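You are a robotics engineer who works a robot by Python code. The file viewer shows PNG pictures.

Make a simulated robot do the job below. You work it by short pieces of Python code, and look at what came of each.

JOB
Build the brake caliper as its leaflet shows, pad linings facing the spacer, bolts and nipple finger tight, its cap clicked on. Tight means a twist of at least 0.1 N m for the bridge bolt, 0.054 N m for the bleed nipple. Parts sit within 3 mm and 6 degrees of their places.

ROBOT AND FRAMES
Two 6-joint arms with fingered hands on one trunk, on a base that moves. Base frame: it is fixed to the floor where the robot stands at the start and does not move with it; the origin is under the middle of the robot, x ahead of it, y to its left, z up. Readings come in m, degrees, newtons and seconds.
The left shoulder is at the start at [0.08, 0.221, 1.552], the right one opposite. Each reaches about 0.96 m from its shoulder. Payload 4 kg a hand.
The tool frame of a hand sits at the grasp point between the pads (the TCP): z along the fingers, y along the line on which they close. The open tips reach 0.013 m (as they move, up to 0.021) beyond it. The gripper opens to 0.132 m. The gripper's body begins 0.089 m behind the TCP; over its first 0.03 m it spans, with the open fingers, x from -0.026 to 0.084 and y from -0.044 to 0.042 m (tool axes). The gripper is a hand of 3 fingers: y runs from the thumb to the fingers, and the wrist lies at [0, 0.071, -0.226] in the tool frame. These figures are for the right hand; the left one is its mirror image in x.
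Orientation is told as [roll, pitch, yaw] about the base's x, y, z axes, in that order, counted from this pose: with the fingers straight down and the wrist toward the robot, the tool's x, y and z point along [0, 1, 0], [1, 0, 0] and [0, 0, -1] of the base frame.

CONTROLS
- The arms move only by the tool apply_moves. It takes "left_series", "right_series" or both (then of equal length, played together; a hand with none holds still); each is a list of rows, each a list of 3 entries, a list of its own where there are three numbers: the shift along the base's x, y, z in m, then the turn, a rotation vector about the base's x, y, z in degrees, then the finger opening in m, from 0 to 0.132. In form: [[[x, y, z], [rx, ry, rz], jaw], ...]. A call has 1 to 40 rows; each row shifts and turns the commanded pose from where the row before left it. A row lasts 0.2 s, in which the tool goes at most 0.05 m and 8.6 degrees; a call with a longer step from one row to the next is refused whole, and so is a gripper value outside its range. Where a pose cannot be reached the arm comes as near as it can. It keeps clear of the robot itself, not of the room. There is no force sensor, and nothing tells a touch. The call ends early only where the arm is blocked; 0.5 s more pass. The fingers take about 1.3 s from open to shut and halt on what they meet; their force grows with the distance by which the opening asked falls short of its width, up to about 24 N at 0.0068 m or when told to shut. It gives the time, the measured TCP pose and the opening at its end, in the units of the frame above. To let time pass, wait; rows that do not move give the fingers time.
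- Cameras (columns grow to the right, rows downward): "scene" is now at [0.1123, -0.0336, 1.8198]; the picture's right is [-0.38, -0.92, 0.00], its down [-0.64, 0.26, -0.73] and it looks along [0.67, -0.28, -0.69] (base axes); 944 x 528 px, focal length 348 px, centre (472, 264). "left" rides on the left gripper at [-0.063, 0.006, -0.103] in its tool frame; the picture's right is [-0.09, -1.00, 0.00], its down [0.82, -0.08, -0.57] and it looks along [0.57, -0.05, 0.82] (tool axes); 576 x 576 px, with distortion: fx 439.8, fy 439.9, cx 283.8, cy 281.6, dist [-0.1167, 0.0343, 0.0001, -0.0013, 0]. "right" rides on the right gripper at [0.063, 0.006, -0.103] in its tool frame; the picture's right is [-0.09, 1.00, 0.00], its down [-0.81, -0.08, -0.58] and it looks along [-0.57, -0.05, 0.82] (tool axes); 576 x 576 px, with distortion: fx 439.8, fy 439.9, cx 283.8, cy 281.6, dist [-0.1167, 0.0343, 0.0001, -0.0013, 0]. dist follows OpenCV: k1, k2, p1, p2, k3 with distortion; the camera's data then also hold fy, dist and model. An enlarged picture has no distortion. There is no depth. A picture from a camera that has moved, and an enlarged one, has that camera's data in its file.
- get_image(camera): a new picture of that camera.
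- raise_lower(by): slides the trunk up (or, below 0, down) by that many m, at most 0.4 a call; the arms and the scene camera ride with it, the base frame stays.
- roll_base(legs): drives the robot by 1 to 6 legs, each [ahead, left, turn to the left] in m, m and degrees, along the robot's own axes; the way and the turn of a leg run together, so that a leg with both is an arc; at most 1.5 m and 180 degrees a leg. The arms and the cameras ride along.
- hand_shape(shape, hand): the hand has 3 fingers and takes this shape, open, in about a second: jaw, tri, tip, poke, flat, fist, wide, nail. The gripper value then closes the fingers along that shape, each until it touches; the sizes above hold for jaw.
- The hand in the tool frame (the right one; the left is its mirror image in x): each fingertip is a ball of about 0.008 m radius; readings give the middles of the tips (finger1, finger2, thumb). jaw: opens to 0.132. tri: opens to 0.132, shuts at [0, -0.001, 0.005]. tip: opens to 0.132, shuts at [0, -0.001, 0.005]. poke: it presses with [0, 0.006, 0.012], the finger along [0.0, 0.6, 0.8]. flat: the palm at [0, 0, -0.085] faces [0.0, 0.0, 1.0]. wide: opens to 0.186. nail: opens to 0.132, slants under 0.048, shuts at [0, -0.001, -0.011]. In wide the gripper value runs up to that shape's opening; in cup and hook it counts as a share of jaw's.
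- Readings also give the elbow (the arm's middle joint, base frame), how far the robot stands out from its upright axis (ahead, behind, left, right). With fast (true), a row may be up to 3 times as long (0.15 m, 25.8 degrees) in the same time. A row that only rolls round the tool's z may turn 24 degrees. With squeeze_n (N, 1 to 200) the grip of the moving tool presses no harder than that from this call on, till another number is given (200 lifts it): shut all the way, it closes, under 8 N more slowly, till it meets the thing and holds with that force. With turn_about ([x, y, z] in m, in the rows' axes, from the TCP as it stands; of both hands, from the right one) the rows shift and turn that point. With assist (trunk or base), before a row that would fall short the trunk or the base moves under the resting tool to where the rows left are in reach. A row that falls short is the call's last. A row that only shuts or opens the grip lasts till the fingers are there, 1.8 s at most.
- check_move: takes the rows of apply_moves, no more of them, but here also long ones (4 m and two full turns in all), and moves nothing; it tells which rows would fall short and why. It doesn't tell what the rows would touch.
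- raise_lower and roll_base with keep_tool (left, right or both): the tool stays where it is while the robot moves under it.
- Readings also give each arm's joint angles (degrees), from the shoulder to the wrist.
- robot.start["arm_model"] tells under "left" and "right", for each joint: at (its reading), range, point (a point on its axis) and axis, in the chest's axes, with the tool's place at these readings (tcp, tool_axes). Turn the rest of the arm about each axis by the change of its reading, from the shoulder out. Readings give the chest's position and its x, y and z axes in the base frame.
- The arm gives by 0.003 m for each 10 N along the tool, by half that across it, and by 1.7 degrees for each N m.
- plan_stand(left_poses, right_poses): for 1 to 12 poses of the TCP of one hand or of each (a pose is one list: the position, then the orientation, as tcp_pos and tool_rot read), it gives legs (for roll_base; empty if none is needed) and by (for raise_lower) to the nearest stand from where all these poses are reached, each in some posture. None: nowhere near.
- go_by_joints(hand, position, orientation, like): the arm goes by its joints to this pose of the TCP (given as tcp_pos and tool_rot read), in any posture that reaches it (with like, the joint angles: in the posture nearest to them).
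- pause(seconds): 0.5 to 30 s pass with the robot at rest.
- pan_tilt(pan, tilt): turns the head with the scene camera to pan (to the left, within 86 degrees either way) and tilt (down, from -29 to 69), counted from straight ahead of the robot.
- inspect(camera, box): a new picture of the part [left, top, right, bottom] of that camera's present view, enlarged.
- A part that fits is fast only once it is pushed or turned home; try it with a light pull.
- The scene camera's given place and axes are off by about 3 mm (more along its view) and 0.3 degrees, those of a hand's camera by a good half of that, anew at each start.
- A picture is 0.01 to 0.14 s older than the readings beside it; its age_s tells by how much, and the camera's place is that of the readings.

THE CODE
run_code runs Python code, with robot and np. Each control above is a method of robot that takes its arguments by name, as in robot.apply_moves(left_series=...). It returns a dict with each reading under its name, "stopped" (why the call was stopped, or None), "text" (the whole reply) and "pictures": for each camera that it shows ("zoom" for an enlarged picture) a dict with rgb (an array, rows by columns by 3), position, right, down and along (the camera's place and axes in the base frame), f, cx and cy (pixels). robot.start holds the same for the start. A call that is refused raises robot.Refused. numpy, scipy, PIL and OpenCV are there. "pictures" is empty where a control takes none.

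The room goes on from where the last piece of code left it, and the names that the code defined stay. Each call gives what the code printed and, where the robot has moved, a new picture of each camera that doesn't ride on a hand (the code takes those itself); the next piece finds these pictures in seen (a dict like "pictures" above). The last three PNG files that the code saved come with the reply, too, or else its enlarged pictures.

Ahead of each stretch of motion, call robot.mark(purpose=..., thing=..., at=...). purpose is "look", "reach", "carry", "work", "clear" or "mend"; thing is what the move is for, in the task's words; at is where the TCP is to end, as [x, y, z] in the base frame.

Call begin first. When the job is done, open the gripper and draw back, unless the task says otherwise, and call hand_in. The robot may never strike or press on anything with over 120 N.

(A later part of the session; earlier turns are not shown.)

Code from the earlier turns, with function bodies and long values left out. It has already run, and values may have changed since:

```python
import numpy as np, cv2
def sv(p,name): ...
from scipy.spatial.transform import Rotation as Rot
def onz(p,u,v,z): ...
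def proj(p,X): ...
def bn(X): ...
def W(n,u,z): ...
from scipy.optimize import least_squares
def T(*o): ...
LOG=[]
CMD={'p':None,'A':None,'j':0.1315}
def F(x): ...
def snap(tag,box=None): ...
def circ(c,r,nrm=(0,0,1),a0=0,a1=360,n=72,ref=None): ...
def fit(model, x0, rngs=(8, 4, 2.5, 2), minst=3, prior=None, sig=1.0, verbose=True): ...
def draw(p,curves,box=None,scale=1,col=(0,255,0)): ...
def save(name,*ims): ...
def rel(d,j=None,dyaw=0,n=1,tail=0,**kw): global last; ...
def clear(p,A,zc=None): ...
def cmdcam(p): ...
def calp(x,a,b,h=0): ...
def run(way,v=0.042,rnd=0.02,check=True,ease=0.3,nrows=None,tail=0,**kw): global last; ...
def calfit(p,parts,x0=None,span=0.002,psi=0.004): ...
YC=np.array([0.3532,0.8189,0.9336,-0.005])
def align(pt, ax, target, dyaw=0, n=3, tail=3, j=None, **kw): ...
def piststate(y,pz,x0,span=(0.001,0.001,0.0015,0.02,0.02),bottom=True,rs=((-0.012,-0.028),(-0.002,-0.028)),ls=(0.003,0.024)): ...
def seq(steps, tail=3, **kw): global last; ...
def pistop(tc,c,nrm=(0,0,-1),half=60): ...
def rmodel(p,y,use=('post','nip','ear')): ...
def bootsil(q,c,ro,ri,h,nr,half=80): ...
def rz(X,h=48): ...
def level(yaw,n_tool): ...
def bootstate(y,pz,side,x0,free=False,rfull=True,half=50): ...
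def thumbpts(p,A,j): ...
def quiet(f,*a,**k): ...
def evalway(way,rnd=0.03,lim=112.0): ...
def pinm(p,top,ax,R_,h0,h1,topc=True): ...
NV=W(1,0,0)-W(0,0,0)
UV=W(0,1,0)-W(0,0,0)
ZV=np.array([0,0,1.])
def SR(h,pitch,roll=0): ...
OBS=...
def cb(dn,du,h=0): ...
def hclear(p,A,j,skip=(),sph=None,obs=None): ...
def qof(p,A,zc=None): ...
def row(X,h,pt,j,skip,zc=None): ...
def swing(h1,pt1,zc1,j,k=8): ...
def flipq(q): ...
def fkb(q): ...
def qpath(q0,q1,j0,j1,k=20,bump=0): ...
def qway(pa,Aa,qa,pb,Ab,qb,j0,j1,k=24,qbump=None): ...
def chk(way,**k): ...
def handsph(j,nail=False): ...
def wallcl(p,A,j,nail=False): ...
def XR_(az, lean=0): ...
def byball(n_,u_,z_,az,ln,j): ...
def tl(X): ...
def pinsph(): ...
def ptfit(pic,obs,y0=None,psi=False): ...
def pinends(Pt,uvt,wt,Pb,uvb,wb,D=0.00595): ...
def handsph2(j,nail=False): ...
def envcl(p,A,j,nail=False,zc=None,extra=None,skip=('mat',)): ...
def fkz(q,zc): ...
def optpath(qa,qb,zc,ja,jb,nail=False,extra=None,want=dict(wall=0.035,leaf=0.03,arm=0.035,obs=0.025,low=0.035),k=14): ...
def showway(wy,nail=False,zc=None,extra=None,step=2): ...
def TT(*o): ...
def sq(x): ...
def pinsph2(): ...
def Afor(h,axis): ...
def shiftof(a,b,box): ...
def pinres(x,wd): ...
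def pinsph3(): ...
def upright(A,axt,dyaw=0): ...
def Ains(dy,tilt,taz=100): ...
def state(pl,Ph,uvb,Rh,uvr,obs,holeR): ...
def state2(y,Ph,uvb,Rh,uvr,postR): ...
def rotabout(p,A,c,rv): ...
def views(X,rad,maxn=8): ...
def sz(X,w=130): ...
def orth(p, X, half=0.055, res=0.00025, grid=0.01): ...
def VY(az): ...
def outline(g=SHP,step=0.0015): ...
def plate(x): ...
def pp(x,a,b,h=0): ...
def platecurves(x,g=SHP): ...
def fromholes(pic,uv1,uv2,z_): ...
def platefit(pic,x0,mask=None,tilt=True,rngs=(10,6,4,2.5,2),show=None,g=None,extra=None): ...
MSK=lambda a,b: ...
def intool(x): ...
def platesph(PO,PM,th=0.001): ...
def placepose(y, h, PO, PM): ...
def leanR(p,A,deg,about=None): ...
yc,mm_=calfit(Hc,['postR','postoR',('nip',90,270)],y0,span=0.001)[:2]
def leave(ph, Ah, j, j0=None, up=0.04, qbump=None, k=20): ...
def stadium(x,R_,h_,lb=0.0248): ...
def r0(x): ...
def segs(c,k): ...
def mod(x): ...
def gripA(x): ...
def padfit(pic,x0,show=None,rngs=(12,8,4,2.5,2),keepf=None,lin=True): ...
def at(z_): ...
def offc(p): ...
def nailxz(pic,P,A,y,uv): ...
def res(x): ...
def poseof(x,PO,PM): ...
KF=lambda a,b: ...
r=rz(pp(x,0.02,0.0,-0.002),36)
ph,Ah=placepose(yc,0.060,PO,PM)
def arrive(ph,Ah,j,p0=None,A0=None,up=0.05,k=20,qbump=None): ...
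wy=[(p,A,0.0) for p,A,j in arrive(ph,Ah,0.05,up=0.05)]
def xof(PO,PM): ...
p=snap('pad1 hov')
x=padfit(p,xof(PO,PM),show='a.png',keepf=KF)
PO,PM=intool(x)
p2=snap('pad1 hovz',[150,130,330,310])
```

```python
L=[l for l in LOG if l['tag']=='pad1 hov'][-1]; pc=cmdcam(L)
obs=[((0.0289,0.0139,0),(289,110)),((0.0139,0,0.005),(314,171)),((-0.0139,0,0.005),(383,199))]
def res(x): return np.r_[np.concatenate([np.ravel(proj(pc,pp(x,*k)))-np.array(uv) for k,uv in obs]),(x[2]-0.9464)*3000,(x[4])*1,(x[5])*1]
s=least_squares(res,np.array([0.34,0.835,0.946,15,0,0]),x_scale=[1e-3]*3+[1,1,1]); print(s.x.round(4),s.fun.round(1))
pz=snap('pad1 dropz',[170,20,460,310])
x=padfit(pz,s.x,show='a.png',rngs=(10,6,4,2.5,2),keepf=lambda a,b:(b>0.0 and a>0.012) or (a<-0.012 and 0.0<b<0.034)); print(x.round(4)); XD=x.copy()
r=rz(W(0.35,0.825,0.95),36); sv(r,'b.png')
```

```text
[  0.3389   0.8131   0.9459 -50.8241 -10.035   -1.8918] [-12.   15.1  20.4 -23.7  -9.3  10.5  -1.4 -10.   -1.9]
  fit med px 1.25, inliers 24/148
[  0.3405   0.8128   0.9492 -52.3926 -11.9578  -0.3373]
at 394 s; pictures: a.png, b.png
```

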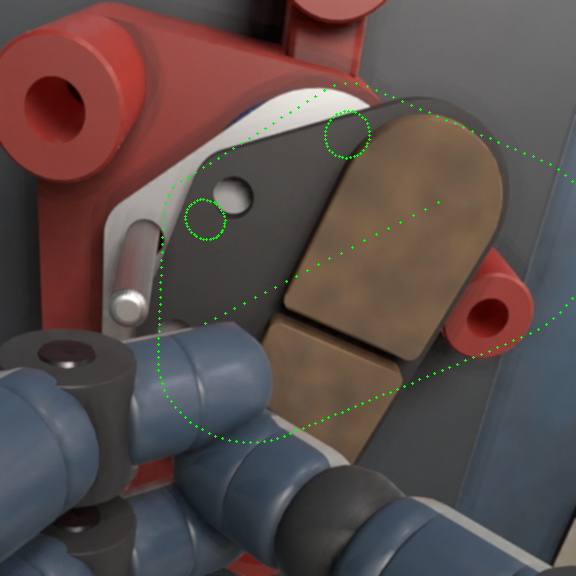

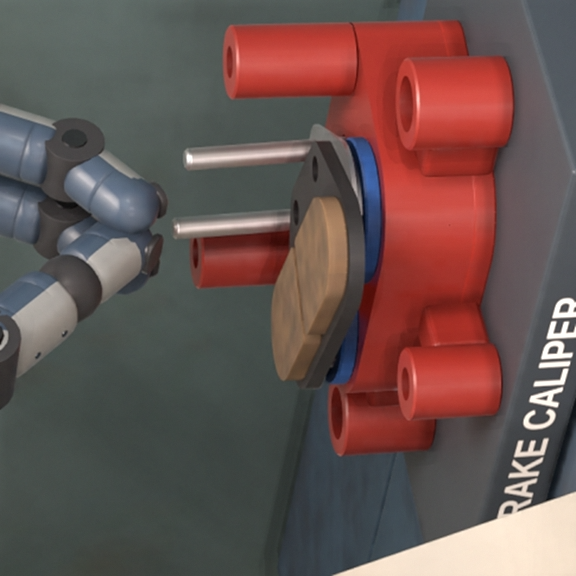

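```python
obs=[((0.0289,-0.0139,0),(289,110)),((0.0139,0,0.005),(314,171)),((-0.0139,0,0.005),(383,199))]
s=least_squares(res,np.array([0.34,0.81,0.946,-20,0,0]),x_scale=[1e-3]*3+[1,1,1]); print(s.x.round(4),s.fun.round(1))
x=padfit(pz,s.x,show='a.png',rngs=(10,6,4,2.5,2),keepf=lambda a,b:(b<0.0 and a>0.012) or (a<-0.012 and -0.034<b<0)); print(x.round(4)); XD=x.copy()
y,m=calfit(pz,['postR','postoR','nip'],yc); print(y.round(4))
r=rz(W(0.35,0.815,0.95),36); save('b.png',draw(r,platecurves(XD)+[circ(calp(y,0.0289,s_*0.0139,0.044),0.003) for s_ in (1,-1)]))
for k in [(0.0364,-0.0139),(0.0364,0.0139),(0,0.0417),(0,-0.0417),(-0.0169,0)]: print(k,(bn(pp(XD,*k))-yc[:3]).round(4))
```

```text
[  0.3411   0.8157   0.9463 -18.0501  -0.0427  -0.5877] [-0.2  0.3 -0.8 -1.1  1.1  0.9 -0.2 -0.  -0.6]
  fit med px 0.31, inliers 89/149
[  0.3416   0.8165   0.9443 -19.0799   2.9885  -2.6936]
  fit med px 0.45, inliers 64/116
[ 0.3524  0.8179  0.9329 -0.0056]
(0.0364, -0.0139) [ 0.0184 -0.027   0.0116]
(0.0364, 0.0139) [ 0.0274 -0.0007  0.013 ]
(0, 0.0417) [0.0021 0.0374 0.0128]
(0, -0.0417) [-0.025  -0.0413  0.0084]
(-0.0169, 0) [-0.0274  0.0036  0.0098]
at 394 s; pictures: a.png, b.png
```

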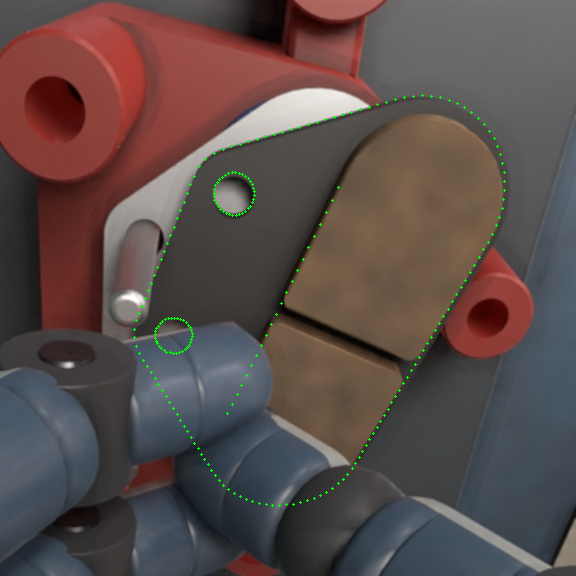

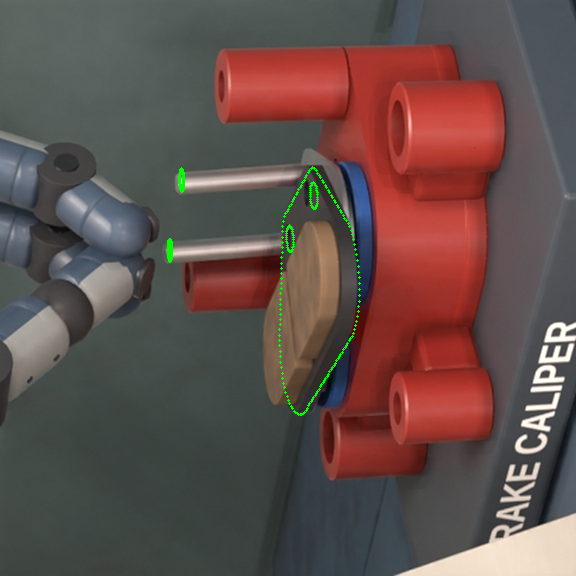

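```python
def flatfit(pic,x0,keepf,show=None,rngs=(6,4,2.5,2),fixz=True):
    pc=cmdcam(pic); P=outline(); keep=np.array([keepf(a,b) for a,b in P])
    def mod(x):
        xx=np.r_[x[0],x[1],x0[2] if fixz else x[3],x[2]*1000,0,0]; cs=platecurves(xx); st=stadium(xx,0.0139,0.005)
        return [(pc,c,0,None) for c in segs(cs[0],keep)+cs[1:]+[st[70:]]]
    r_=fit(mod,np.r_[x0[0],x0[1],x0[3]/1000,[] if fixz else [x0[2]]],rngs=rngs); x=r_[0] if isinstance(r_,tuple) else r_
    X=np.r_[x[0],x[1],x0[2] if fixz else x[3],x[2]*1000,0,0]
    if show: save(show,draw(pc,[m[1] for m in mod(x)]+[platecurves(X)[0]]))
    return X
ycn=np.array([0.3526,0.8181,0.9333,-0.0056])
XD=flatfit(pz,[0.3411,0.8157,0.9461,-18],lambda a,b:(b<0.0 and a>0.012) or (a<-0.012 and -0.034<b<0),show='a.png'); print(XD.round(4))
for az in (-108,-90,72,90):
    for z,zc in ((0.949,1.585),(0.949,1.56),(0.99,1.585)):
        p_=W(0.3423,0.8195,z) if az in(-108,72) else W(0.3526,0.818,z)
        c_=clear(p_,VY(az),zc); print(az,z,zc,c_ and {k:round(float(v),3) for k,v in c_.items()},{k:round(float(v),3) for k,v in envcl(p_,VY(az),0.095,zc=zc).items()})
print([o[0] if isinstance(o,(list,tuple)) else o for o in OBS])
```

```text
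fit med px 0.73, inliers 75/149
[  0.3414   0.8161   0.9461 -18.1178   0.       0.    ]
-108 0.949 1.585 {'cl': 0.003, 'q6': 59.924, 'D': 0.635, 'q1': 85.646, 'q4': 68.821} {'wall': 0.123, 'leaf': 0.028, 'arm': 0.003, 'obs': 0.002, 'low': 0.046}
-108 0.949 1.56 {'cl': -0.008, 'q6': 63.719, 'D': 0.619, 'q1': 85.647, 'q4': 73.93} {'wall': 0.123, 'leaf': 0.028, 'arm': -0.008, 'obs': 0.002, 'low': 0.046}
-108 0.99 1.585 {'cl': 0.026, 'q6': 66.086, 'D': 0.609, 'q1': 85.647, 'q4': 76.913} {'wall': 0.123, 'leaf': 0.037, 'arm': 0.026, 'obs': 0.025, 'low': 0.087}
-90 0.949 1.585 {'cl': 0.012, 'q6': 69.794, 'D': 0.656, 'q1': 83.599, 'q4': 61.35} {'wall': 0.108, 'leaf': 0.037, 'arm': 0.012, 'obs': 0.002, 'low': 0.046}
-90 0.949 1.56 {'cl': -0.001, 'q6': 73.459, 'D': 0.64, 'q1': 83.6, 'q4': 66.921} {'wall': 0.108, 'leaf': 0.037, 'arm': -0.001, 'obs': 0.002, 'low': 0.046}
-90 0.99 1.585 {'cl': 0.031, 'q6': 75.713, 'D': 0.631, 'q1': 83.6, 'q4': 70.12} {'wall': 0.108, 'leaf': 0.046, 'arm': 0.031, 'obs': 0.022, 'low': 0.087}
72 0.949 1.585 {'cl': 0.066, 'q6': 99.534, 'D': 0.719, 'q1': 95.59, 'q4': 21.227} {'wall': 0.076, 'leaf': 0.065, 'arm': 0.066, 'obs': 0.002, 'low': 0.046}
72 0.949 1.56 {'cl': 0.04, 'q6': 108.399, 'D': 0.705, 'q1': 95.592, 'q4': 36.485} {'wall': 0.076, 'leaf': 0.065, 'arm': 0.04, 'obs': 0.002, 'low': 0.046}
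72 0.99 1.585 {'cl': 0.067, 'q6': 112.184, 'D': 0.696, 'q1': 95.592, 'q4': 42.297} {'wall': 0.076, 'leaf': 0.073, 'arm': 0.067, 'obs': 0.016, 'low': 0.087}
90 0.949 1.585 {'cl': 0.051, 'q6': 96.008, 'D': 0.712, 'q1': 96.4, 'q4': 30.179} {'wall': 0.064, 'leaf': 0.08, 'arm': 0.051, 'obs': 0.002, 'low': 0.046}
90 0.949 1.56 {'cl': 0.03, 'q6': 102.325, 'D': 0.698, 'q1': 96.401, 'q4': 41.167} {'wall': 0.064, 'leaf': 0.08, 'arm': 0.03, 'obs': 0.002, 'low': 0.046}
90 0.99 1.585 {'cl': 0.059, 'q6': 105.513, 'D': 0.689, 'q1': 96.402, 'q4': 46.251} {'wall': 0.064, 'leaf': 0.089, 'arm': 0.059, 'obs': 0.021, 'low': 0.087}
['gp1', 'gp2', 'nip', 'b1', 'b2', 'bush1', 'bush2', 'blk1', 'blk2', 'pad1', 'cap', 'mat', 'postR', 'postL', 'pisR', 'pisL', 'cal', 'pinL', 'spacer', 'bridge', 'pinR', 'b2blk']
at 394 s; pictures: a.png
```

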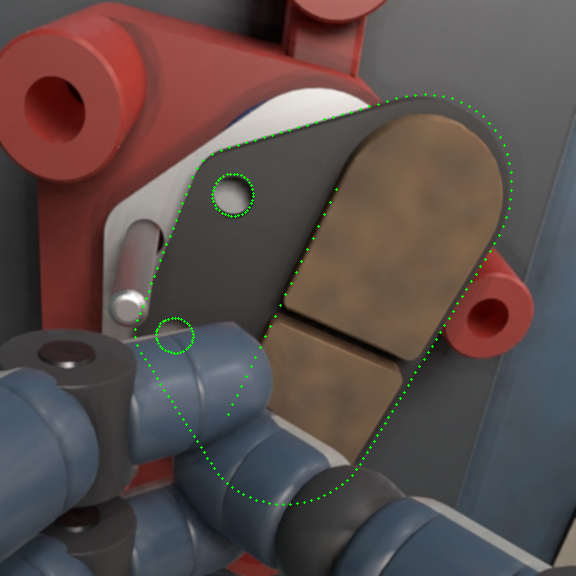

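```python
KD=lambda a,b:(b<0.0 and a>0.012) or (a<-0.012 and -0.034<b<0)
XD2=flatfit(pz,XD,KD,fixz=False,show='a.png'); print(XD2.round(4))
r=rz(W(0.345,0.815,0.95),26); save('b.png',draw(r,platecurves(XD)+[circ(calp(ycn,0.0289,s_*0.0139,0.044),0.003) for s_ in (1,-1)]))
for az in (0,15,30,45,60,78,90):
    print(az,[(z,(lambda c_:c_ and (int(c_['q6']),round(float(c_['D']),3)))(clear(W(0.338,0.822,z),VY(az)))) for z in (0.946,0.96,0.975,0.99,1.0)])
```

```text
fit med px 0.27, inliers 81/149
[  0.3413   0.8162   0.9453 -18.3283   0.       0.    ]
0 [(0.946, None), (0.96, (105, 0.716)), (0.975, (110, 0.708)), (0.99, (114, 0.7)), (1.0, (116, 0.695))]
15 [(0.946, None), (0.96, None), (0.975, (111, 0.713)), (0.99, (115, 0.705)), (1.0, (118, 0.7))]
30 [(0.946, None), (0.96, None), (0.975, (111, 0.716)), (0.99, (116, 0.708)), (1.0, (119, 0.702))]
45 [(0.946, None), (0.96, None), (0.975, (111, 0.714)), (0.99, (116, 0.706)), (1.0, (118, 0.701))]
60 [(0.946, None), (0.96, (104, 0.717)), (0.975, (110, 0.709)), (0.99, (114, 0.701)), (1.0, (117, 0.696))]
78 [(0.946, (99, 0.715)), (0.96, (104, 0.707)), (0.975, (107, 0.699)), (0.99, (111, 0.691)), (1.0, (113, 0.686))]
90 [(0.946, (98, 0.707)), (0.96, (101, 0.699)), (0.975, (104, 0.69)), (0.99, (107, 0.682)), (1.0, (109, 0.676))]
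at 394 s; pictures: a.png, b.png
```

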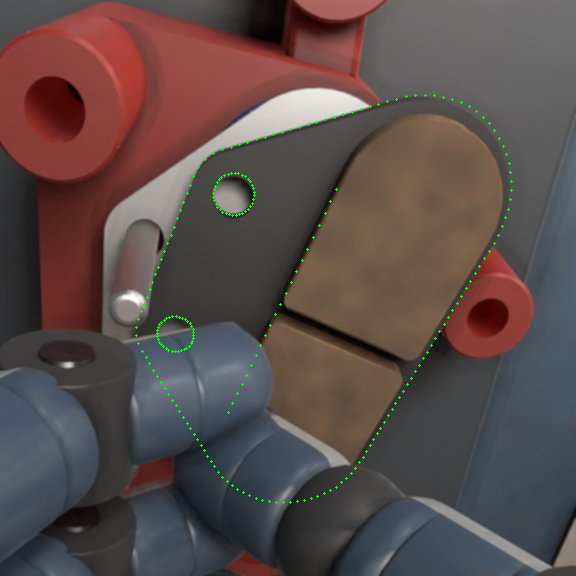

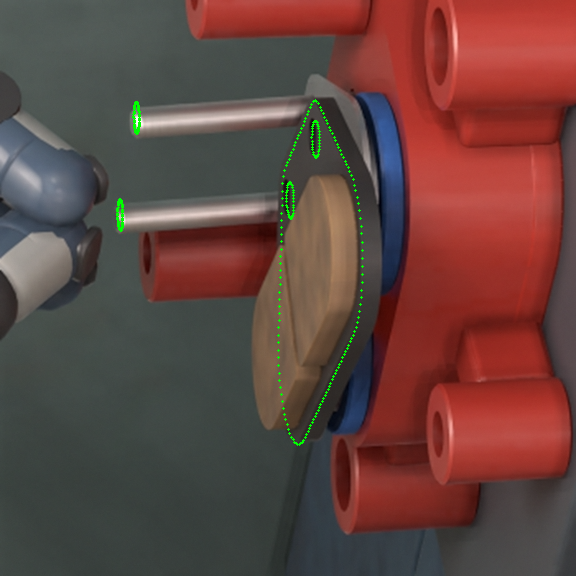

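```python
OBS_=OBS
A=VY(78); g0=calp(ycn,-0.0143,0.0012,0); g0[2]=0.9455
wy=[(calp(ycn,-0.008,0.002,0.0495),VY(14),0.0),(calp(ycn,-0.016,0.002,0.045),VY(40),0.035),(calp(ycn,-0.0143,0.0012,0.042),VY(66),0.08),(g0+[0,0,0.024],A,0.094)]
dense=[]
pv_=(CMD['p'],CMD['A'],0.0)
for w_ in wy:
    for t in (0.33,0.66,1):
        rv=Rot.from_matrix(w_[1]@pv_[1].T).as_rotvec()
        dense.append((pv_[0]*(1-t)+w_[0]*t,Rot.from_rotvec(rv*t).as_matrix()@pv_[1],pv_[2]*(1-t)+w_[2]*t))
    pv_=w_
showway(dense,step=1); print([int(clear(p,A_)['q6']) for p,A_,j in dense])
robot.mark(purpose='mend',thing='first brake pad',at=F(g0))
if min(envcl(p,A_,j)['obs'] for p,A_,j in dense)>0.003:
    run(wy,rnd=0.005,tail=2,squeeze_n=12)
    p=snap('pad1 long hov'); x=flatfit(p,XD2,lambda a,b:(a>0.012) or (a<-0.012 and abs(b)<0.03),fixz=False,show='a.png'); print(x.round(4)); intool(x)
```

```text
[0.357 0.819 0.989] pitch 89 {'wall': 0.04, 'leaf': 0.061, 'arm': 0.081, 'obs': 0.006, 'low': 0.086}
[0.351 0.82  0.986] pitch 90 {'wall': 0.045, 'leaf': 0.055, 'arm': 0.076, 'obs': 0.008, 'low': 0.083}
[0.345 0.82  0.983] pitch 90 {'wall': 0.051, 'leaf': 0.049, 'arm': 0.07, 'obs': 0.01, 'low': 0.08}
[0.342 0.82  0.981] pitch 90 {'wall': 0.057, 'leaf': 0.046, 'arm': 0.069, 'obs': 0.01, 'low': 0.078}
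[0.339 0.82  0.98 ] pitch 90 {'wall': 0.065, 'leaf': 0.044, 'arm': 0.071, 'obs': 0.005, 'low': 0.077}
[0.337 0.82  0.978] pitch 90 {'wall': 0.074, 'leaf': 0.044, 'arm': 0.072, 'obs': 0.002, 'low': 0.075}
[0.337 0.82  0.977] pitch 90 {'wall': 0.081, 'leaf': 0.048, 'arm': 0.078, 'obs': 0.002, 'low': 0.074}
[0.338 0.82  0.976] pitch 90 {'wall': 0.086, 'leaf': 0.053, 'arm': 0.072, 'obs': 0.007, 'low': 0.073}
[0.338 0.819 0.975] pitch 90 {'wall': 0.082, 'leaf': 0.061, 'arm': 0.065, 'obs': 0.006, 'low': 0.072}
[0.338 0.819 0.973] pitch 90 {'wall': 0.08, 'leaf': 0.065, 'arm': 0.062, 'obs': 0.009, 'low': 0.07}
[0.338 0.819 0.971] pitch 90 {'wall': 0.079, 'leaf': 0.068, 'arm': 0.058, 'obs': 0.012, 'low': 0.068}
[0.338 0.819 0.97 ] pitch 90 {'wall': 0.079, 'leaf': 0.071, 'arm': 0.054, 'obs': 0.016, 'low': 0.067}
[0.338 0.819 0.97 ] pitch 90 {'wall': 0.079, 'leaf': 0.071, 'arm': 0.054, 'obs': 0.016, 'low': 0.067}
[110, 111, 111, 112, 112, 113, 112, 111, 110, 109, 108, 106]
at 394 s; pictures: none, as the robot has not moved
```

```python
def densify(wy,k=3):
    out=[]; pv_=(CMD['p'],CMD['A'],CMD['j'])
    for w_ in wy:
        for t in np.linspace(0,1,k+1)[1:]:
            rv=Rot.from_matrix(w_[1]@pv_[1].T).as_rotvec()
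            out.append((pv_[0]*(1-t)+w_[0]*t,Rot.from_rotvec(rv*t).as_matrix()@pv_[1],pv_[2]*(1-t)+w_[2]*t))
        pv_=w_
    return out
wy=[(calp(ycn,-0.008,0.002,0.0495),VY(14),0.0),(calp(ycn,-0.017,0.002,0.045),VY(46),0.004),(calp(ycn,-0.016,0.0012,0.043),VY(70),0.055),(g0+[0,0,0.025],A,0.094)]
dense=densify(wy); print([round(envcl(p,A_,j)['obs'],3) for p,A_,j in dense],[int(clear(p,A_)['q6']) for p,A_,j in dense])
if min(envcl(p,A_,j)['obs'] for p,A_,j in dense)>0.004:
    run(wy,rnd=0.005,tail=3,squeeze_n=12)
    p=snap('pad1 long hov'); x=flatfit(p,XD2,lambda a,b:(a>0.012) or (a<-0.012 and abs(b)<0.03),fixz=False,show='a.png'); print(x.round(4)); intool(x)
```

```text
[0.006, 0.008, 0.01, 0.012, 0.01, 0.011, 0.009, 0.011, 0.015, 0.013, 0.014, 0.016] [110, 111, 111, 112, 113, 113, 112, 111, 110, 109, 108, 107]
Traceback (most recent call last):
  File "code274", line 12, in <module>
    run(wy,rnd=0.005,tail=3,squeeze_n=12)
    ~~~^^^^^^^^^^^^^^^^^^^^^^^^^^^^^^^^^^
  File "code58", line 5, in run
    rows,ps=mkrows(w,v=v,rnd=rnd,ease=ease,nrows=nrows)
            ~~~~~~^^^^^^^^^^^^^^^^^^^^^^^^^^^^^^^^^^^^^
  File "code17", line 23, in mkrows
    t,Pd,Rd,Jd=dense(way,rnd)
               ~~~~~^^^^^^^^^
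TypeError: 'list' object is not callable
at 394 s; pictures: none, as the robot has not moved
```

```python
import linecache
src=''.join(linecache.getlines('code17'))
i0=src.index('def dense'); i1=src.index('def mkrows'); exec(src[i0:i1],globals())
run(wy,rnd=0.005,tail=3,squeeze_n=12)
p=snap('pad1 long hov'); x=flatfit(p,XD2,lambda a,b:(a>0.012) or (a<-0.012 and abs(b)<0.03),fixz=False,show='a.png'); print(x.round(4)); intool(x)
```

```text
t 397.6 stopped None | tcp [0.3392 0.8197 0.9718] rot [0.1, 0.0, 37.4] open 0.0942 tips [[-0.0128, 0.0546, 0.0053], [0.012, 0.054, 0.0057], [0.0003, -0.0565, 0.0036]] q [96.7, 38.0, 0.0, 39.0, 26.3, -107.3, 42.4] chest z 1.5858 {}
   err mm (n,u,z) [0.9 0.3 1.3] rows 18
  fit med px 0.27, inliers 147/197
[  0.3417   0.8183   0.945  -18.6553   0.       0.    ]
origin [-0.0035 -0.0003  0.0255] holes [-0.0338  0.0101  0.0255] [-0.0306 -0.0175  0.0255] normal [ 0.  0. -1.] a [-0.993 -0.116  0.   ]
at 398 s; pictures: scene, a.png
```

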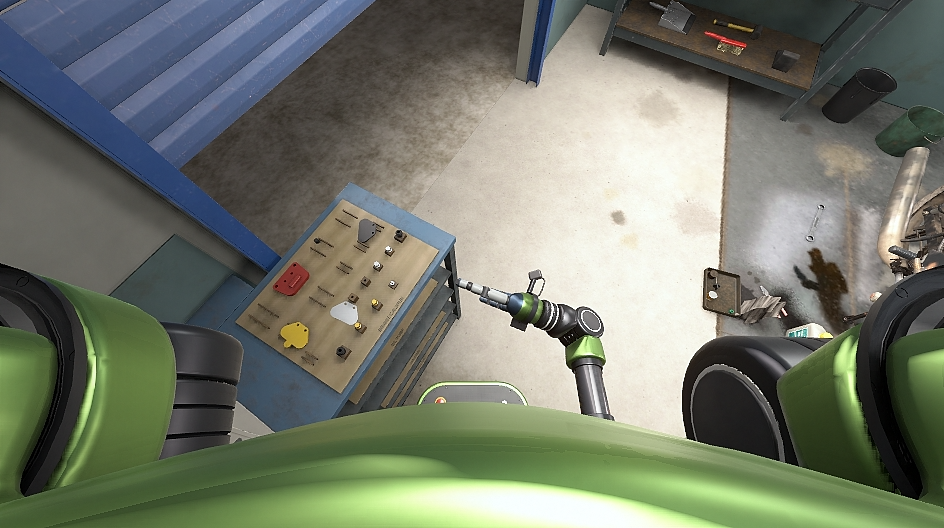

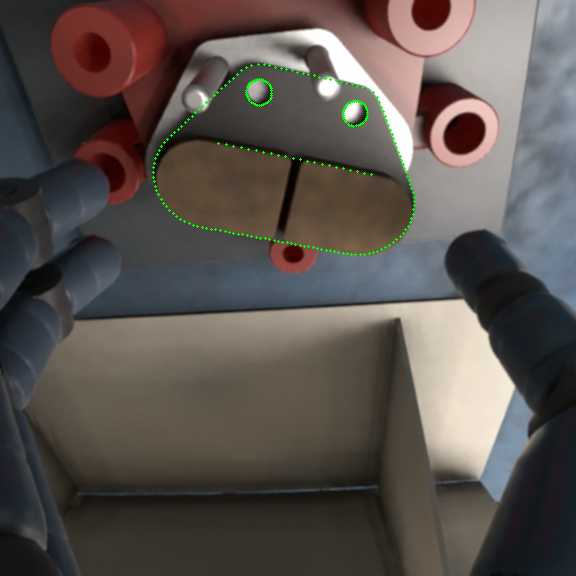

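```python
XE=x.copy()
y0=ptfit(p,[((0.0388,0.0378,0.033),(91,51)),((0.0388,-0.0378,0.033),(431,10)),((-0.002,-0.0616,-0.0041),(465,132)),((-0.0438,0,-0.0059),(293,254)),((0.0289,0.0139,0.044),(197,100)),((0.0289,-0.0139,0.044),(328,87))],ycn,psi=True)
y,m=calfit(p,['postL','postoL','earR','nip','postR'],y0); print(y.round(4)); y90=y.copy()
pc=cmdcam(p)
shim=[calp(y,a,b,0.0086) for a,b in outline()]
save('a.png',draw(pc,[q[1] for q in m]+[np.array(shim)],box=[40,0,520,300],scale=2))
print((XE[:3]-y[:3]).round(4))
for b in (0.0248,-0.0248): print((bn(pp(XE,0,b))-y[:3]).round(4))
```

```text
ptfit [ 0.3517  0.8192  0.9335 -0.0034] [ 1.   5.5  0.2  2.4 -0.7  4.   0.5  2.4 -1.5 -3.8  0.5 -7.2]
  fit med px 0.26, inliers 158/206
[ 0.3524  0.8192  0.933  -0.004 ]
[-0.0107 -0.0009  0.012 ]
[-0.0028  0.0226  0.012 ]
[-0.0186 -0.0244  0.012 ]
at 398 s; pictures: a.png
```

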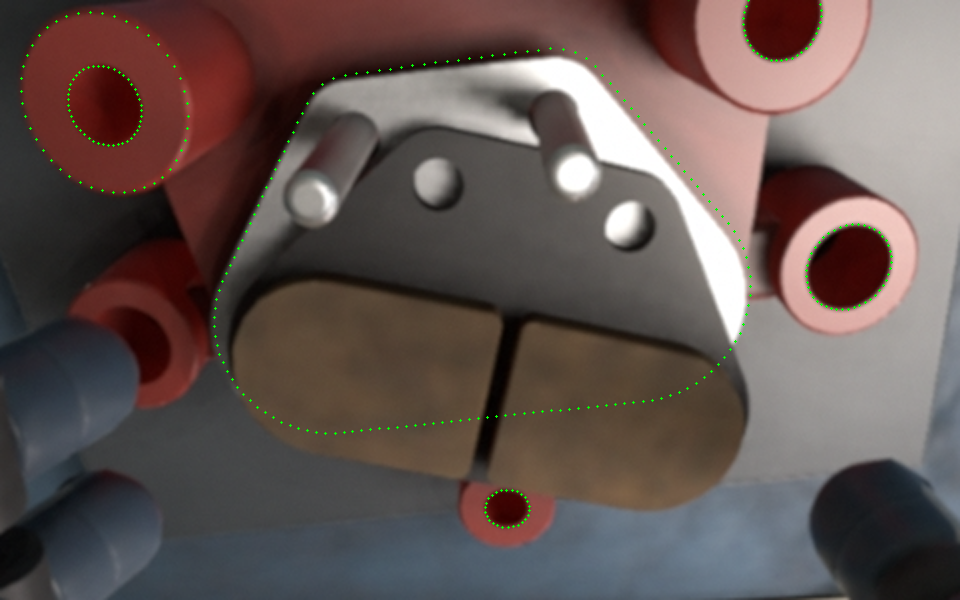

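```python
g0=calp(y90,-0.0138,0.0019,0.0122); g1=calp(y90,-0.0126,0.0072,0.0122)
print(clear(g1,A))
run([(g0,A,0.094)],nrows=4,tail=1)
p=snap('pad1 long low'); sv(p,'c.png')
run([(g1,A,0.080)],nrows=3,ease=0,tail=1)
p=snap('pad1 long pushed'); x=flatfit(p,XE+[-0.002,0.009,0,6,0,0],lambda a,b:(a>0.012) or (a<-0.012 and abs(b)<0.03),fixz=False,rngs=(14,10,6,4,2.5,2),show='a.png'); print(x.round(4)); intool(x)
r=rz(W(0.345,0.815,0.95),30); sv(r,'b.png')
```

```text
{'cl': np.float64(0.06126686750142799), 'q6': np.float64(96.72482741318598), 'D': np.float64(0.7193258313840606), 'q1': np.float64(96.80564786469053), 'q4': np.float64(19.890140723719675)}
t 399.0 stopped None | tcp [0.3406 0.821  0.9456] rot [0.1, 0.0, 37.4] open 0.0945 tips [[-0.0128, 0.0546, 0.0053], [0.012, 0.054, 0.0057], [0.0003, -0.0565, 0.0036]] q [96.8, 43.8, 0.0, 23.3, 25.2, -98.5, 37.8] chest z 1.5858 {}
   err mm (n,u,z) [ 2.1 -0.1  0.4] rows 5
t 400.4 stopped None | tcp [0.3401 0.8272 0.9468] rot [0.1, 0.0, 37.4] open 0.0811 tips [[-0.012, 0.0475, 0.0053], [0.0123, 0.0468, 0.0055], [-0.0002, -0.0503, 0.0047]] q [97.2, 47.8, 0.0, 15.4, 24.9, -95.1, 35.8] chest z 1.5858 {}
   err mm (n,u,z) [0.3 0.7 1.6] rows 4
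  fit med px 0.84, inliers 43/197
[  0.3422   0.8288   0.9524 -11.9724   0.       0.    ]
origin [-0.0019  0.0028 -0.0072] holes [-0.0308  0.0167 -0.0072] [-0.0308 -0.0111 -0.0072] normal [ 0.  0. -1.] a [-1.  0.  0.]
at 401 s; pictures: scene, c.png, a.png, b.png
```

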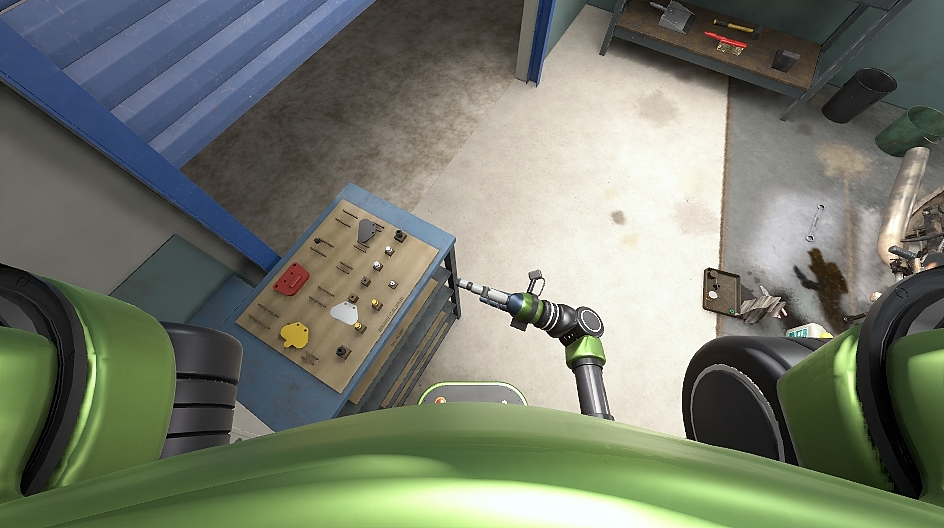

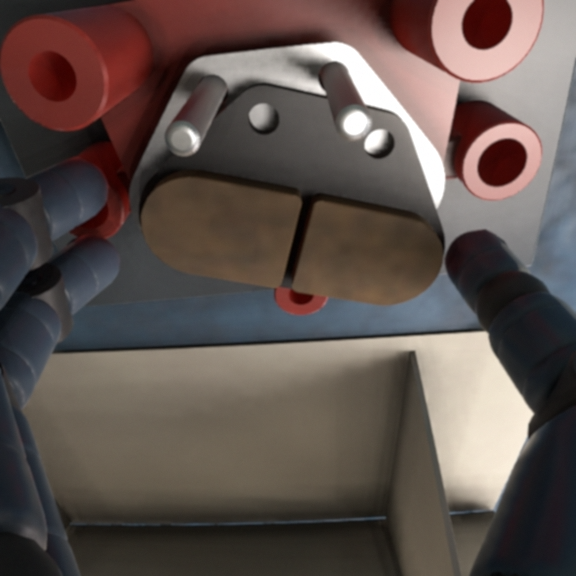

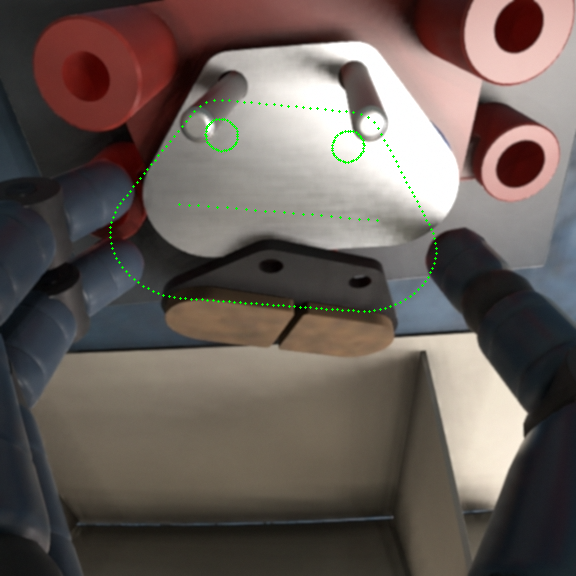

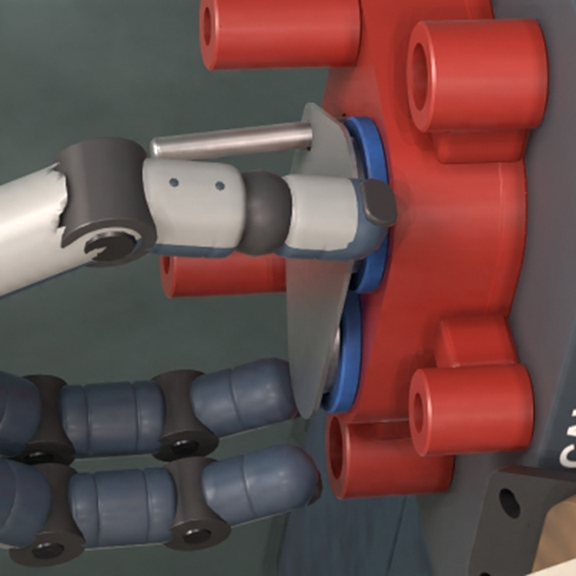

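```python
p=snap('pad1 fell'); sv(p,'c.png')
pz=snap('pad1 fell z',[140,160,420,440]); sv(pz,'a.png')
r=rz(W(0.30,0.825,0.90),40); sv(r,'b.png')
```

```text
at 401 s; pictures: c.png, a.png, b.png
```

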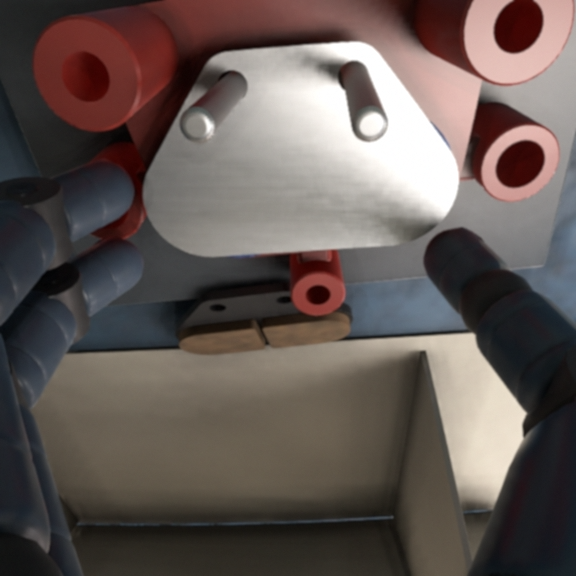

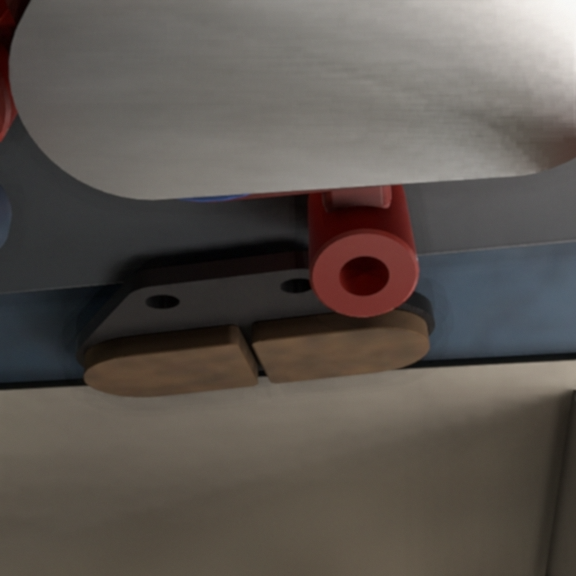

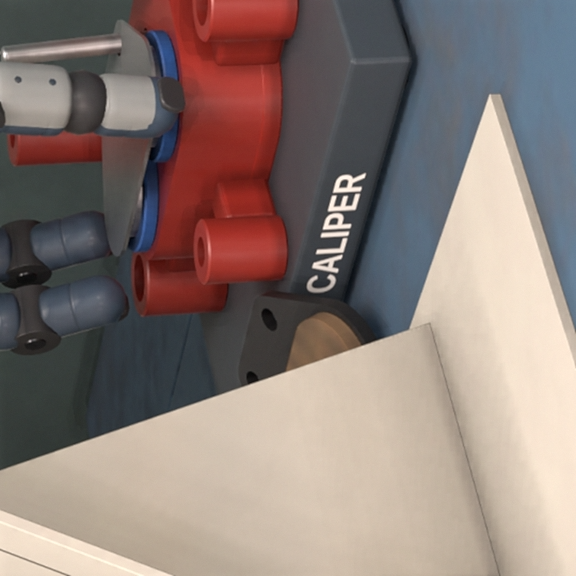

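```python
pcz=cmdcam(pz); pc=cmdcam(p)
# right camera offset from the pin top
print('pinR',T((pc,370,124),(r,2,54)),'nip',T((pcz,364,275),(r,201,251)))
print('holes',T((pcz,297,287),(r,269,319)),T((pcz,162,301),(r,252,378)))
obs=[((0.0289,-0.0139,0),(297,287)),((0.0289,0.0139,0),(162,301)),((-0.0139,0,0.005),(265,377)),((0.0139,0,0.005),(243,329))]
def res(x): return np.r_[np.concatenate([np.ravel(proj(pcz,pp(x,*k)))-np.array(uv) for k,uv in obs]),0.5*(np.ravel(proj(r,pp(x,0.0289,-0.0139)))-[269,319]),0.5*(np.ravel(proj(r,pp(x,0.0289,0.0139)))-[252,378])]
s=least_squares(res,np.array([0.285,0.845,0.895,0,0,-35]),x_scale=[1e-3]*3+[1,1,1]); print(s.x.round(4),s.fun.round(1))
x=padfit(pz,s.x,show='a.png',rngs=(8,5,3,2),keepf=lambda a,b:a>0.005 and b>-0.012); print(x.round(4)); XF=x.copy()
save('b.png',draw(r,platecurves(XF)+[stadium(XF,0.0139,0.005)]))
for k in [(0.0364,0,0),(0,0.0248,0),(0,-0.0248,0),(-0.0169,0,-0.0042),(-0.0139,0,0.005)]: print(k,bn(pp(XF,*k)).round(4))
print('stand corner',T((pc,544,266),(r,351,61)),'bottom',bn(onz(r,412,62,0.883)).round(4))
print('leaflet foot',[bn(onz(pc,u_,v_,0.883)).round(4) for u_,v_ in [(75,351),(470,333)]],bn(onz(r,499,95,0.883)).round(4),bn(onz(r,410,330,0.883)).round(4))
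```

```text
pinR (array([0.3802, 0.8075, 0.9781]), array([1., 1.])) nip (array([0.3097, 0.8184, 0.9282]), array([0.5, 0.5]))
holes (array([0.2936, 0.8317, 0.9088]), array([0.6, 0.6])) (array([0.2937, 0.8589, 0.9093]), array([0.6, 0.6]))
[  0.2688   0.8449   0.8941   1.5106  -0.7011 -30.5147] [ 0.9 -3.4 -0.7 -3.  -0.4 -3.2  0.6  9.  -0.9  0.5  0.6  1.9]
  fit med px 0.24, inliers 125/139
[  0.2658   0.8455   0.8933   1.874   -0.0181 -27.3635]
(0.0364, 0, 0) [0.2981 0.8466 0.91  ]
(0, 0.0248, 0) [0.2649 0.8703 0.8933]
(0, -0.0248, 0) [0.2666 0.8207 0.8933]
(-0.0169, 0, -0.0042) [0.2527 0.8451 0.8818]
(-0.0139, 0, 0.005) [0.2511 0.845  0.8913]
stand corner (array([0.2947, 0.7249, 0.9037]), array([0.9, 0.9])) bottom [0.3017 0.7324 0.883 ]
leaflet foot [array([0.2521, 0.9495, 0.883 ]), array([0.241 , 0.7425, 0.883 ])] [0.2446 0.685  0.883 ] [0.2543 0.7904 0.883 ]
at 401 s; pictures: a.png, b.png
```

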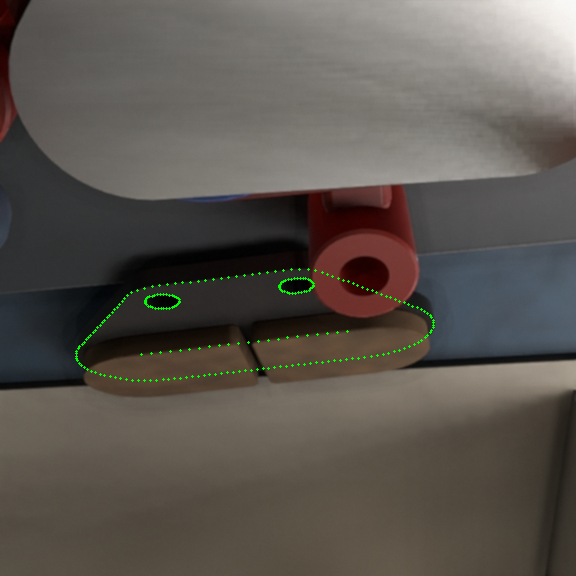

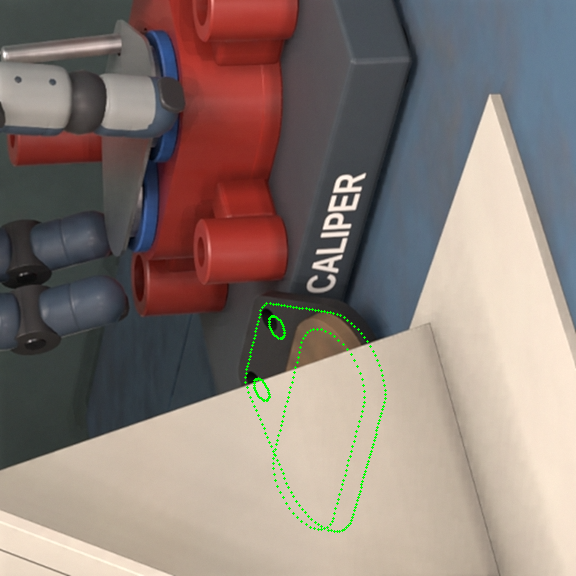

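```python
for i,l in enumerate(LOG):
    if 64<=i<=92 or 111<=i<=139 or 160<=i<=168:
        t=l['tips']; A_=l['cmdA']
        print(i,l['tag'],int(l['f']),bn(l['cmd']).round(3),'az %.0f'%np.degrees(np.arctan2(A_[:,1]@UV,A_[:,1]@NV)),'op %.4f'%((t[0][1]+t[1][1])/2-t[2][1]-0.016))
```

```text
64 z 1242 [0.346 0.789 0.929] az 56 op 0.0471
65 pist1 hover 439 [0.122 0.459 0.965] az 66 op 0.1292
66 z 1118 [0.122 0.459 0.965] az 66 op 0.1292
67 full 439 [0.12  0.456 0.92 ] az 66 op 0.0389
68 z 1079 [0.12  0.456 0.92 ] az 66 op 0.0389
69 z 1079 [0.12  0.456 0.92 ] az 66 op 0.0214
70 low 439 [0.352 0.797 0.967] az 66 op 0.0215
71 z 1073 [0.352 0.797 0.967] az 66 op 0.0215
72 z 724 [0.352 0.797 0.967] az 66 op 0.0215
73 z 1073 [0.351 0.797 0.961] az 66 op 0.0215
74 z 724 [0.351 0.797 0.961] az 66 op 0.0215
75 z 1073 [0.351 0.798 0.954] az 66 op 0.0215
76 z 724 [0.351 0.798 0.954] az 66 op 0.0215
77 z 1073 [0.351 0.798 0.947] az 66 op 0.0215
78 z 1073 [0.351 0.798 0.947] az 66 op 0.0323
79 z 724 [0.351 0.798 0.947] az 66 op 0.0323
80 pist2 hover 439 [0.265 0.209 0.95 ] az 40 op 0.0432
81 z 1118 [0.265 0.209 0.95 ] az 40 op 0.0432
82 z 1079 [0.261 0.213 0.92 ] az 40 op 0.0432
83 z 1079 [0.261 0.213 0.92 ] az 40 op 0.0218
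84 z 1073 [0.351 0.84  0.966] az -30 op 0.0208
85 z 700 [0.351 0.84  0.966] az -30 op 0.0208
86 z 1073 [0.351 0.84  0.966] az -30 op 0.0208
87 z 700 [0.351 0.84  0.966] az -30 op 0.0208
88 z 1073 [0.351 0.84  0.95 ] az -30 op 0.0038
89 z 1073 [0.351 0.84  0.95 ] az -30 op 0.0325
90 boot2 hover 439 [0.336 0.19  0.931] az 174 op 0.1329
91 z 1066 [0.336 0.19  0.931] az 174 op 0.1329
92 z 915 [0.339 0.188 0.886] az 174 op 0.0454
111 pin1 hover 439 [0.137 0.32  0.985] az 50 op 0.1327
112 shim1 from pin hover 1160 [0.137 0.32  0.985] az 50 op 0.1327
113 z 2456 [0.137 0.32  0.985] az 50 op 0.1327
114 z 2046 [0.137 0.32  0.985] az 50 op 0.1327
115 z 2437 [0.137 0.32  0.985] az 50 op 0.1327
116 z 2257 [0.137 0.32  0.985] az 50 op 0.1327
117 z 1373 [0.137 0.32  0.985] az 50 op 0.1327
118 full 439 [0.14  0.323 0.964] az 50 op 0.0218
119 z 1312 [0.14  0.323 0.964] az 50 op 0.0218
120 z 2498 [0.14  0.323 0.964] az 50 op 0.0218
121 full 439 [0.135 0.325 0.94 ] az 50 op 0.0175
122 z 1468 [0.135 0.325 0.94 ] az 50 op 0.0175
123 full 439 [0.135 0.325 0.94 ] az 50 op -0.0172
124 z 1468 [0.135 0.325 0.94 ] az 50 op -0.0172
125 z 1468 [0.135 0.325 0.94 ] az 50 op 0.0130
126 full 439 [0.135 0.325 0.94 ] az 50 op -0.0163
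127 z 1468 [0.135 0.325 0.94 ] az 50 op -0.0163
128 s0 439 [0.135 0.325 0.94 ] az 50 op 0.0176
129 pin1side 439 [0.137 0.326 0.935] az 24 op 0.0191
130 pin1sidez 1244 [0.137 0.326 0.935] az 24 op 0.0191
131 pin1grip 1244 [0.137 0.326 0.932] az 24 op -0.0069
132 pin1side2 1244 [0.139 0.324 0.931] az 22 op 0.0139
133 pin1grip 1244 [0.139 0.323 0.931] az 22 op 0.0028
134 pin1lift 1244 [0.139 0.323 0.943] az 22 op 0.0026
135 pin1hov 439 [0.139 0.323 0.943] az 22 op 0.0026
136 pin1hovz 823 [0.139 0.323 0.943] az 22 op 0.0026
137 pin1hov 439 [0.382 0.804 1.05 ] az -165 op 0.0035
138 pin1hovz 693 [0.382 0.804 1.05 ] az -165 op 0.0035
139 droph 439 [0.464 0.534 1.04 ] az -93 op 0.0495
160 pin1done 439 [0.381 0.835 1.049] az -169 op 0.0136
161 pin2side 439 [0.139 0.269 0.947] az -3 op 0.0205
162 pin2sidez 1248 [0.139 0.269 0.947] az -3 op 0.0205
163 pin2side2 1244 [0.141 0.267 0.929] az -6 op 0.0103
164 pin2grip 1244 [0.141 0.268 0.929] az -6 op 0.0026
165 pin2lift 1244 [0.141 0.268 0.956] az -6 op 0.0028
166 pin2hov 439 [0.382 0.805 1.05 ] az -166 op 0.0033
167 pin2hovz 1244 [0.382 0.805 1.05 ] az -166 op 0.0033
168 drop2h 1108 [0.415 0.567 0.99 ] az -69 op 0.0213
at 401 s; pictures: none, as the robot has not moved
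```

```python
save('a.png',LOG[69]['rgb'],LOG[71]['rgb']); save('b.png',LOG[83]['rgb'],LOG[84]['rgb']); save('c.png',LOG[165]['rgb'],LOG[167]['rgb'])
```

```text
at 401 s; pictures: a.png, b.png, c.png
```

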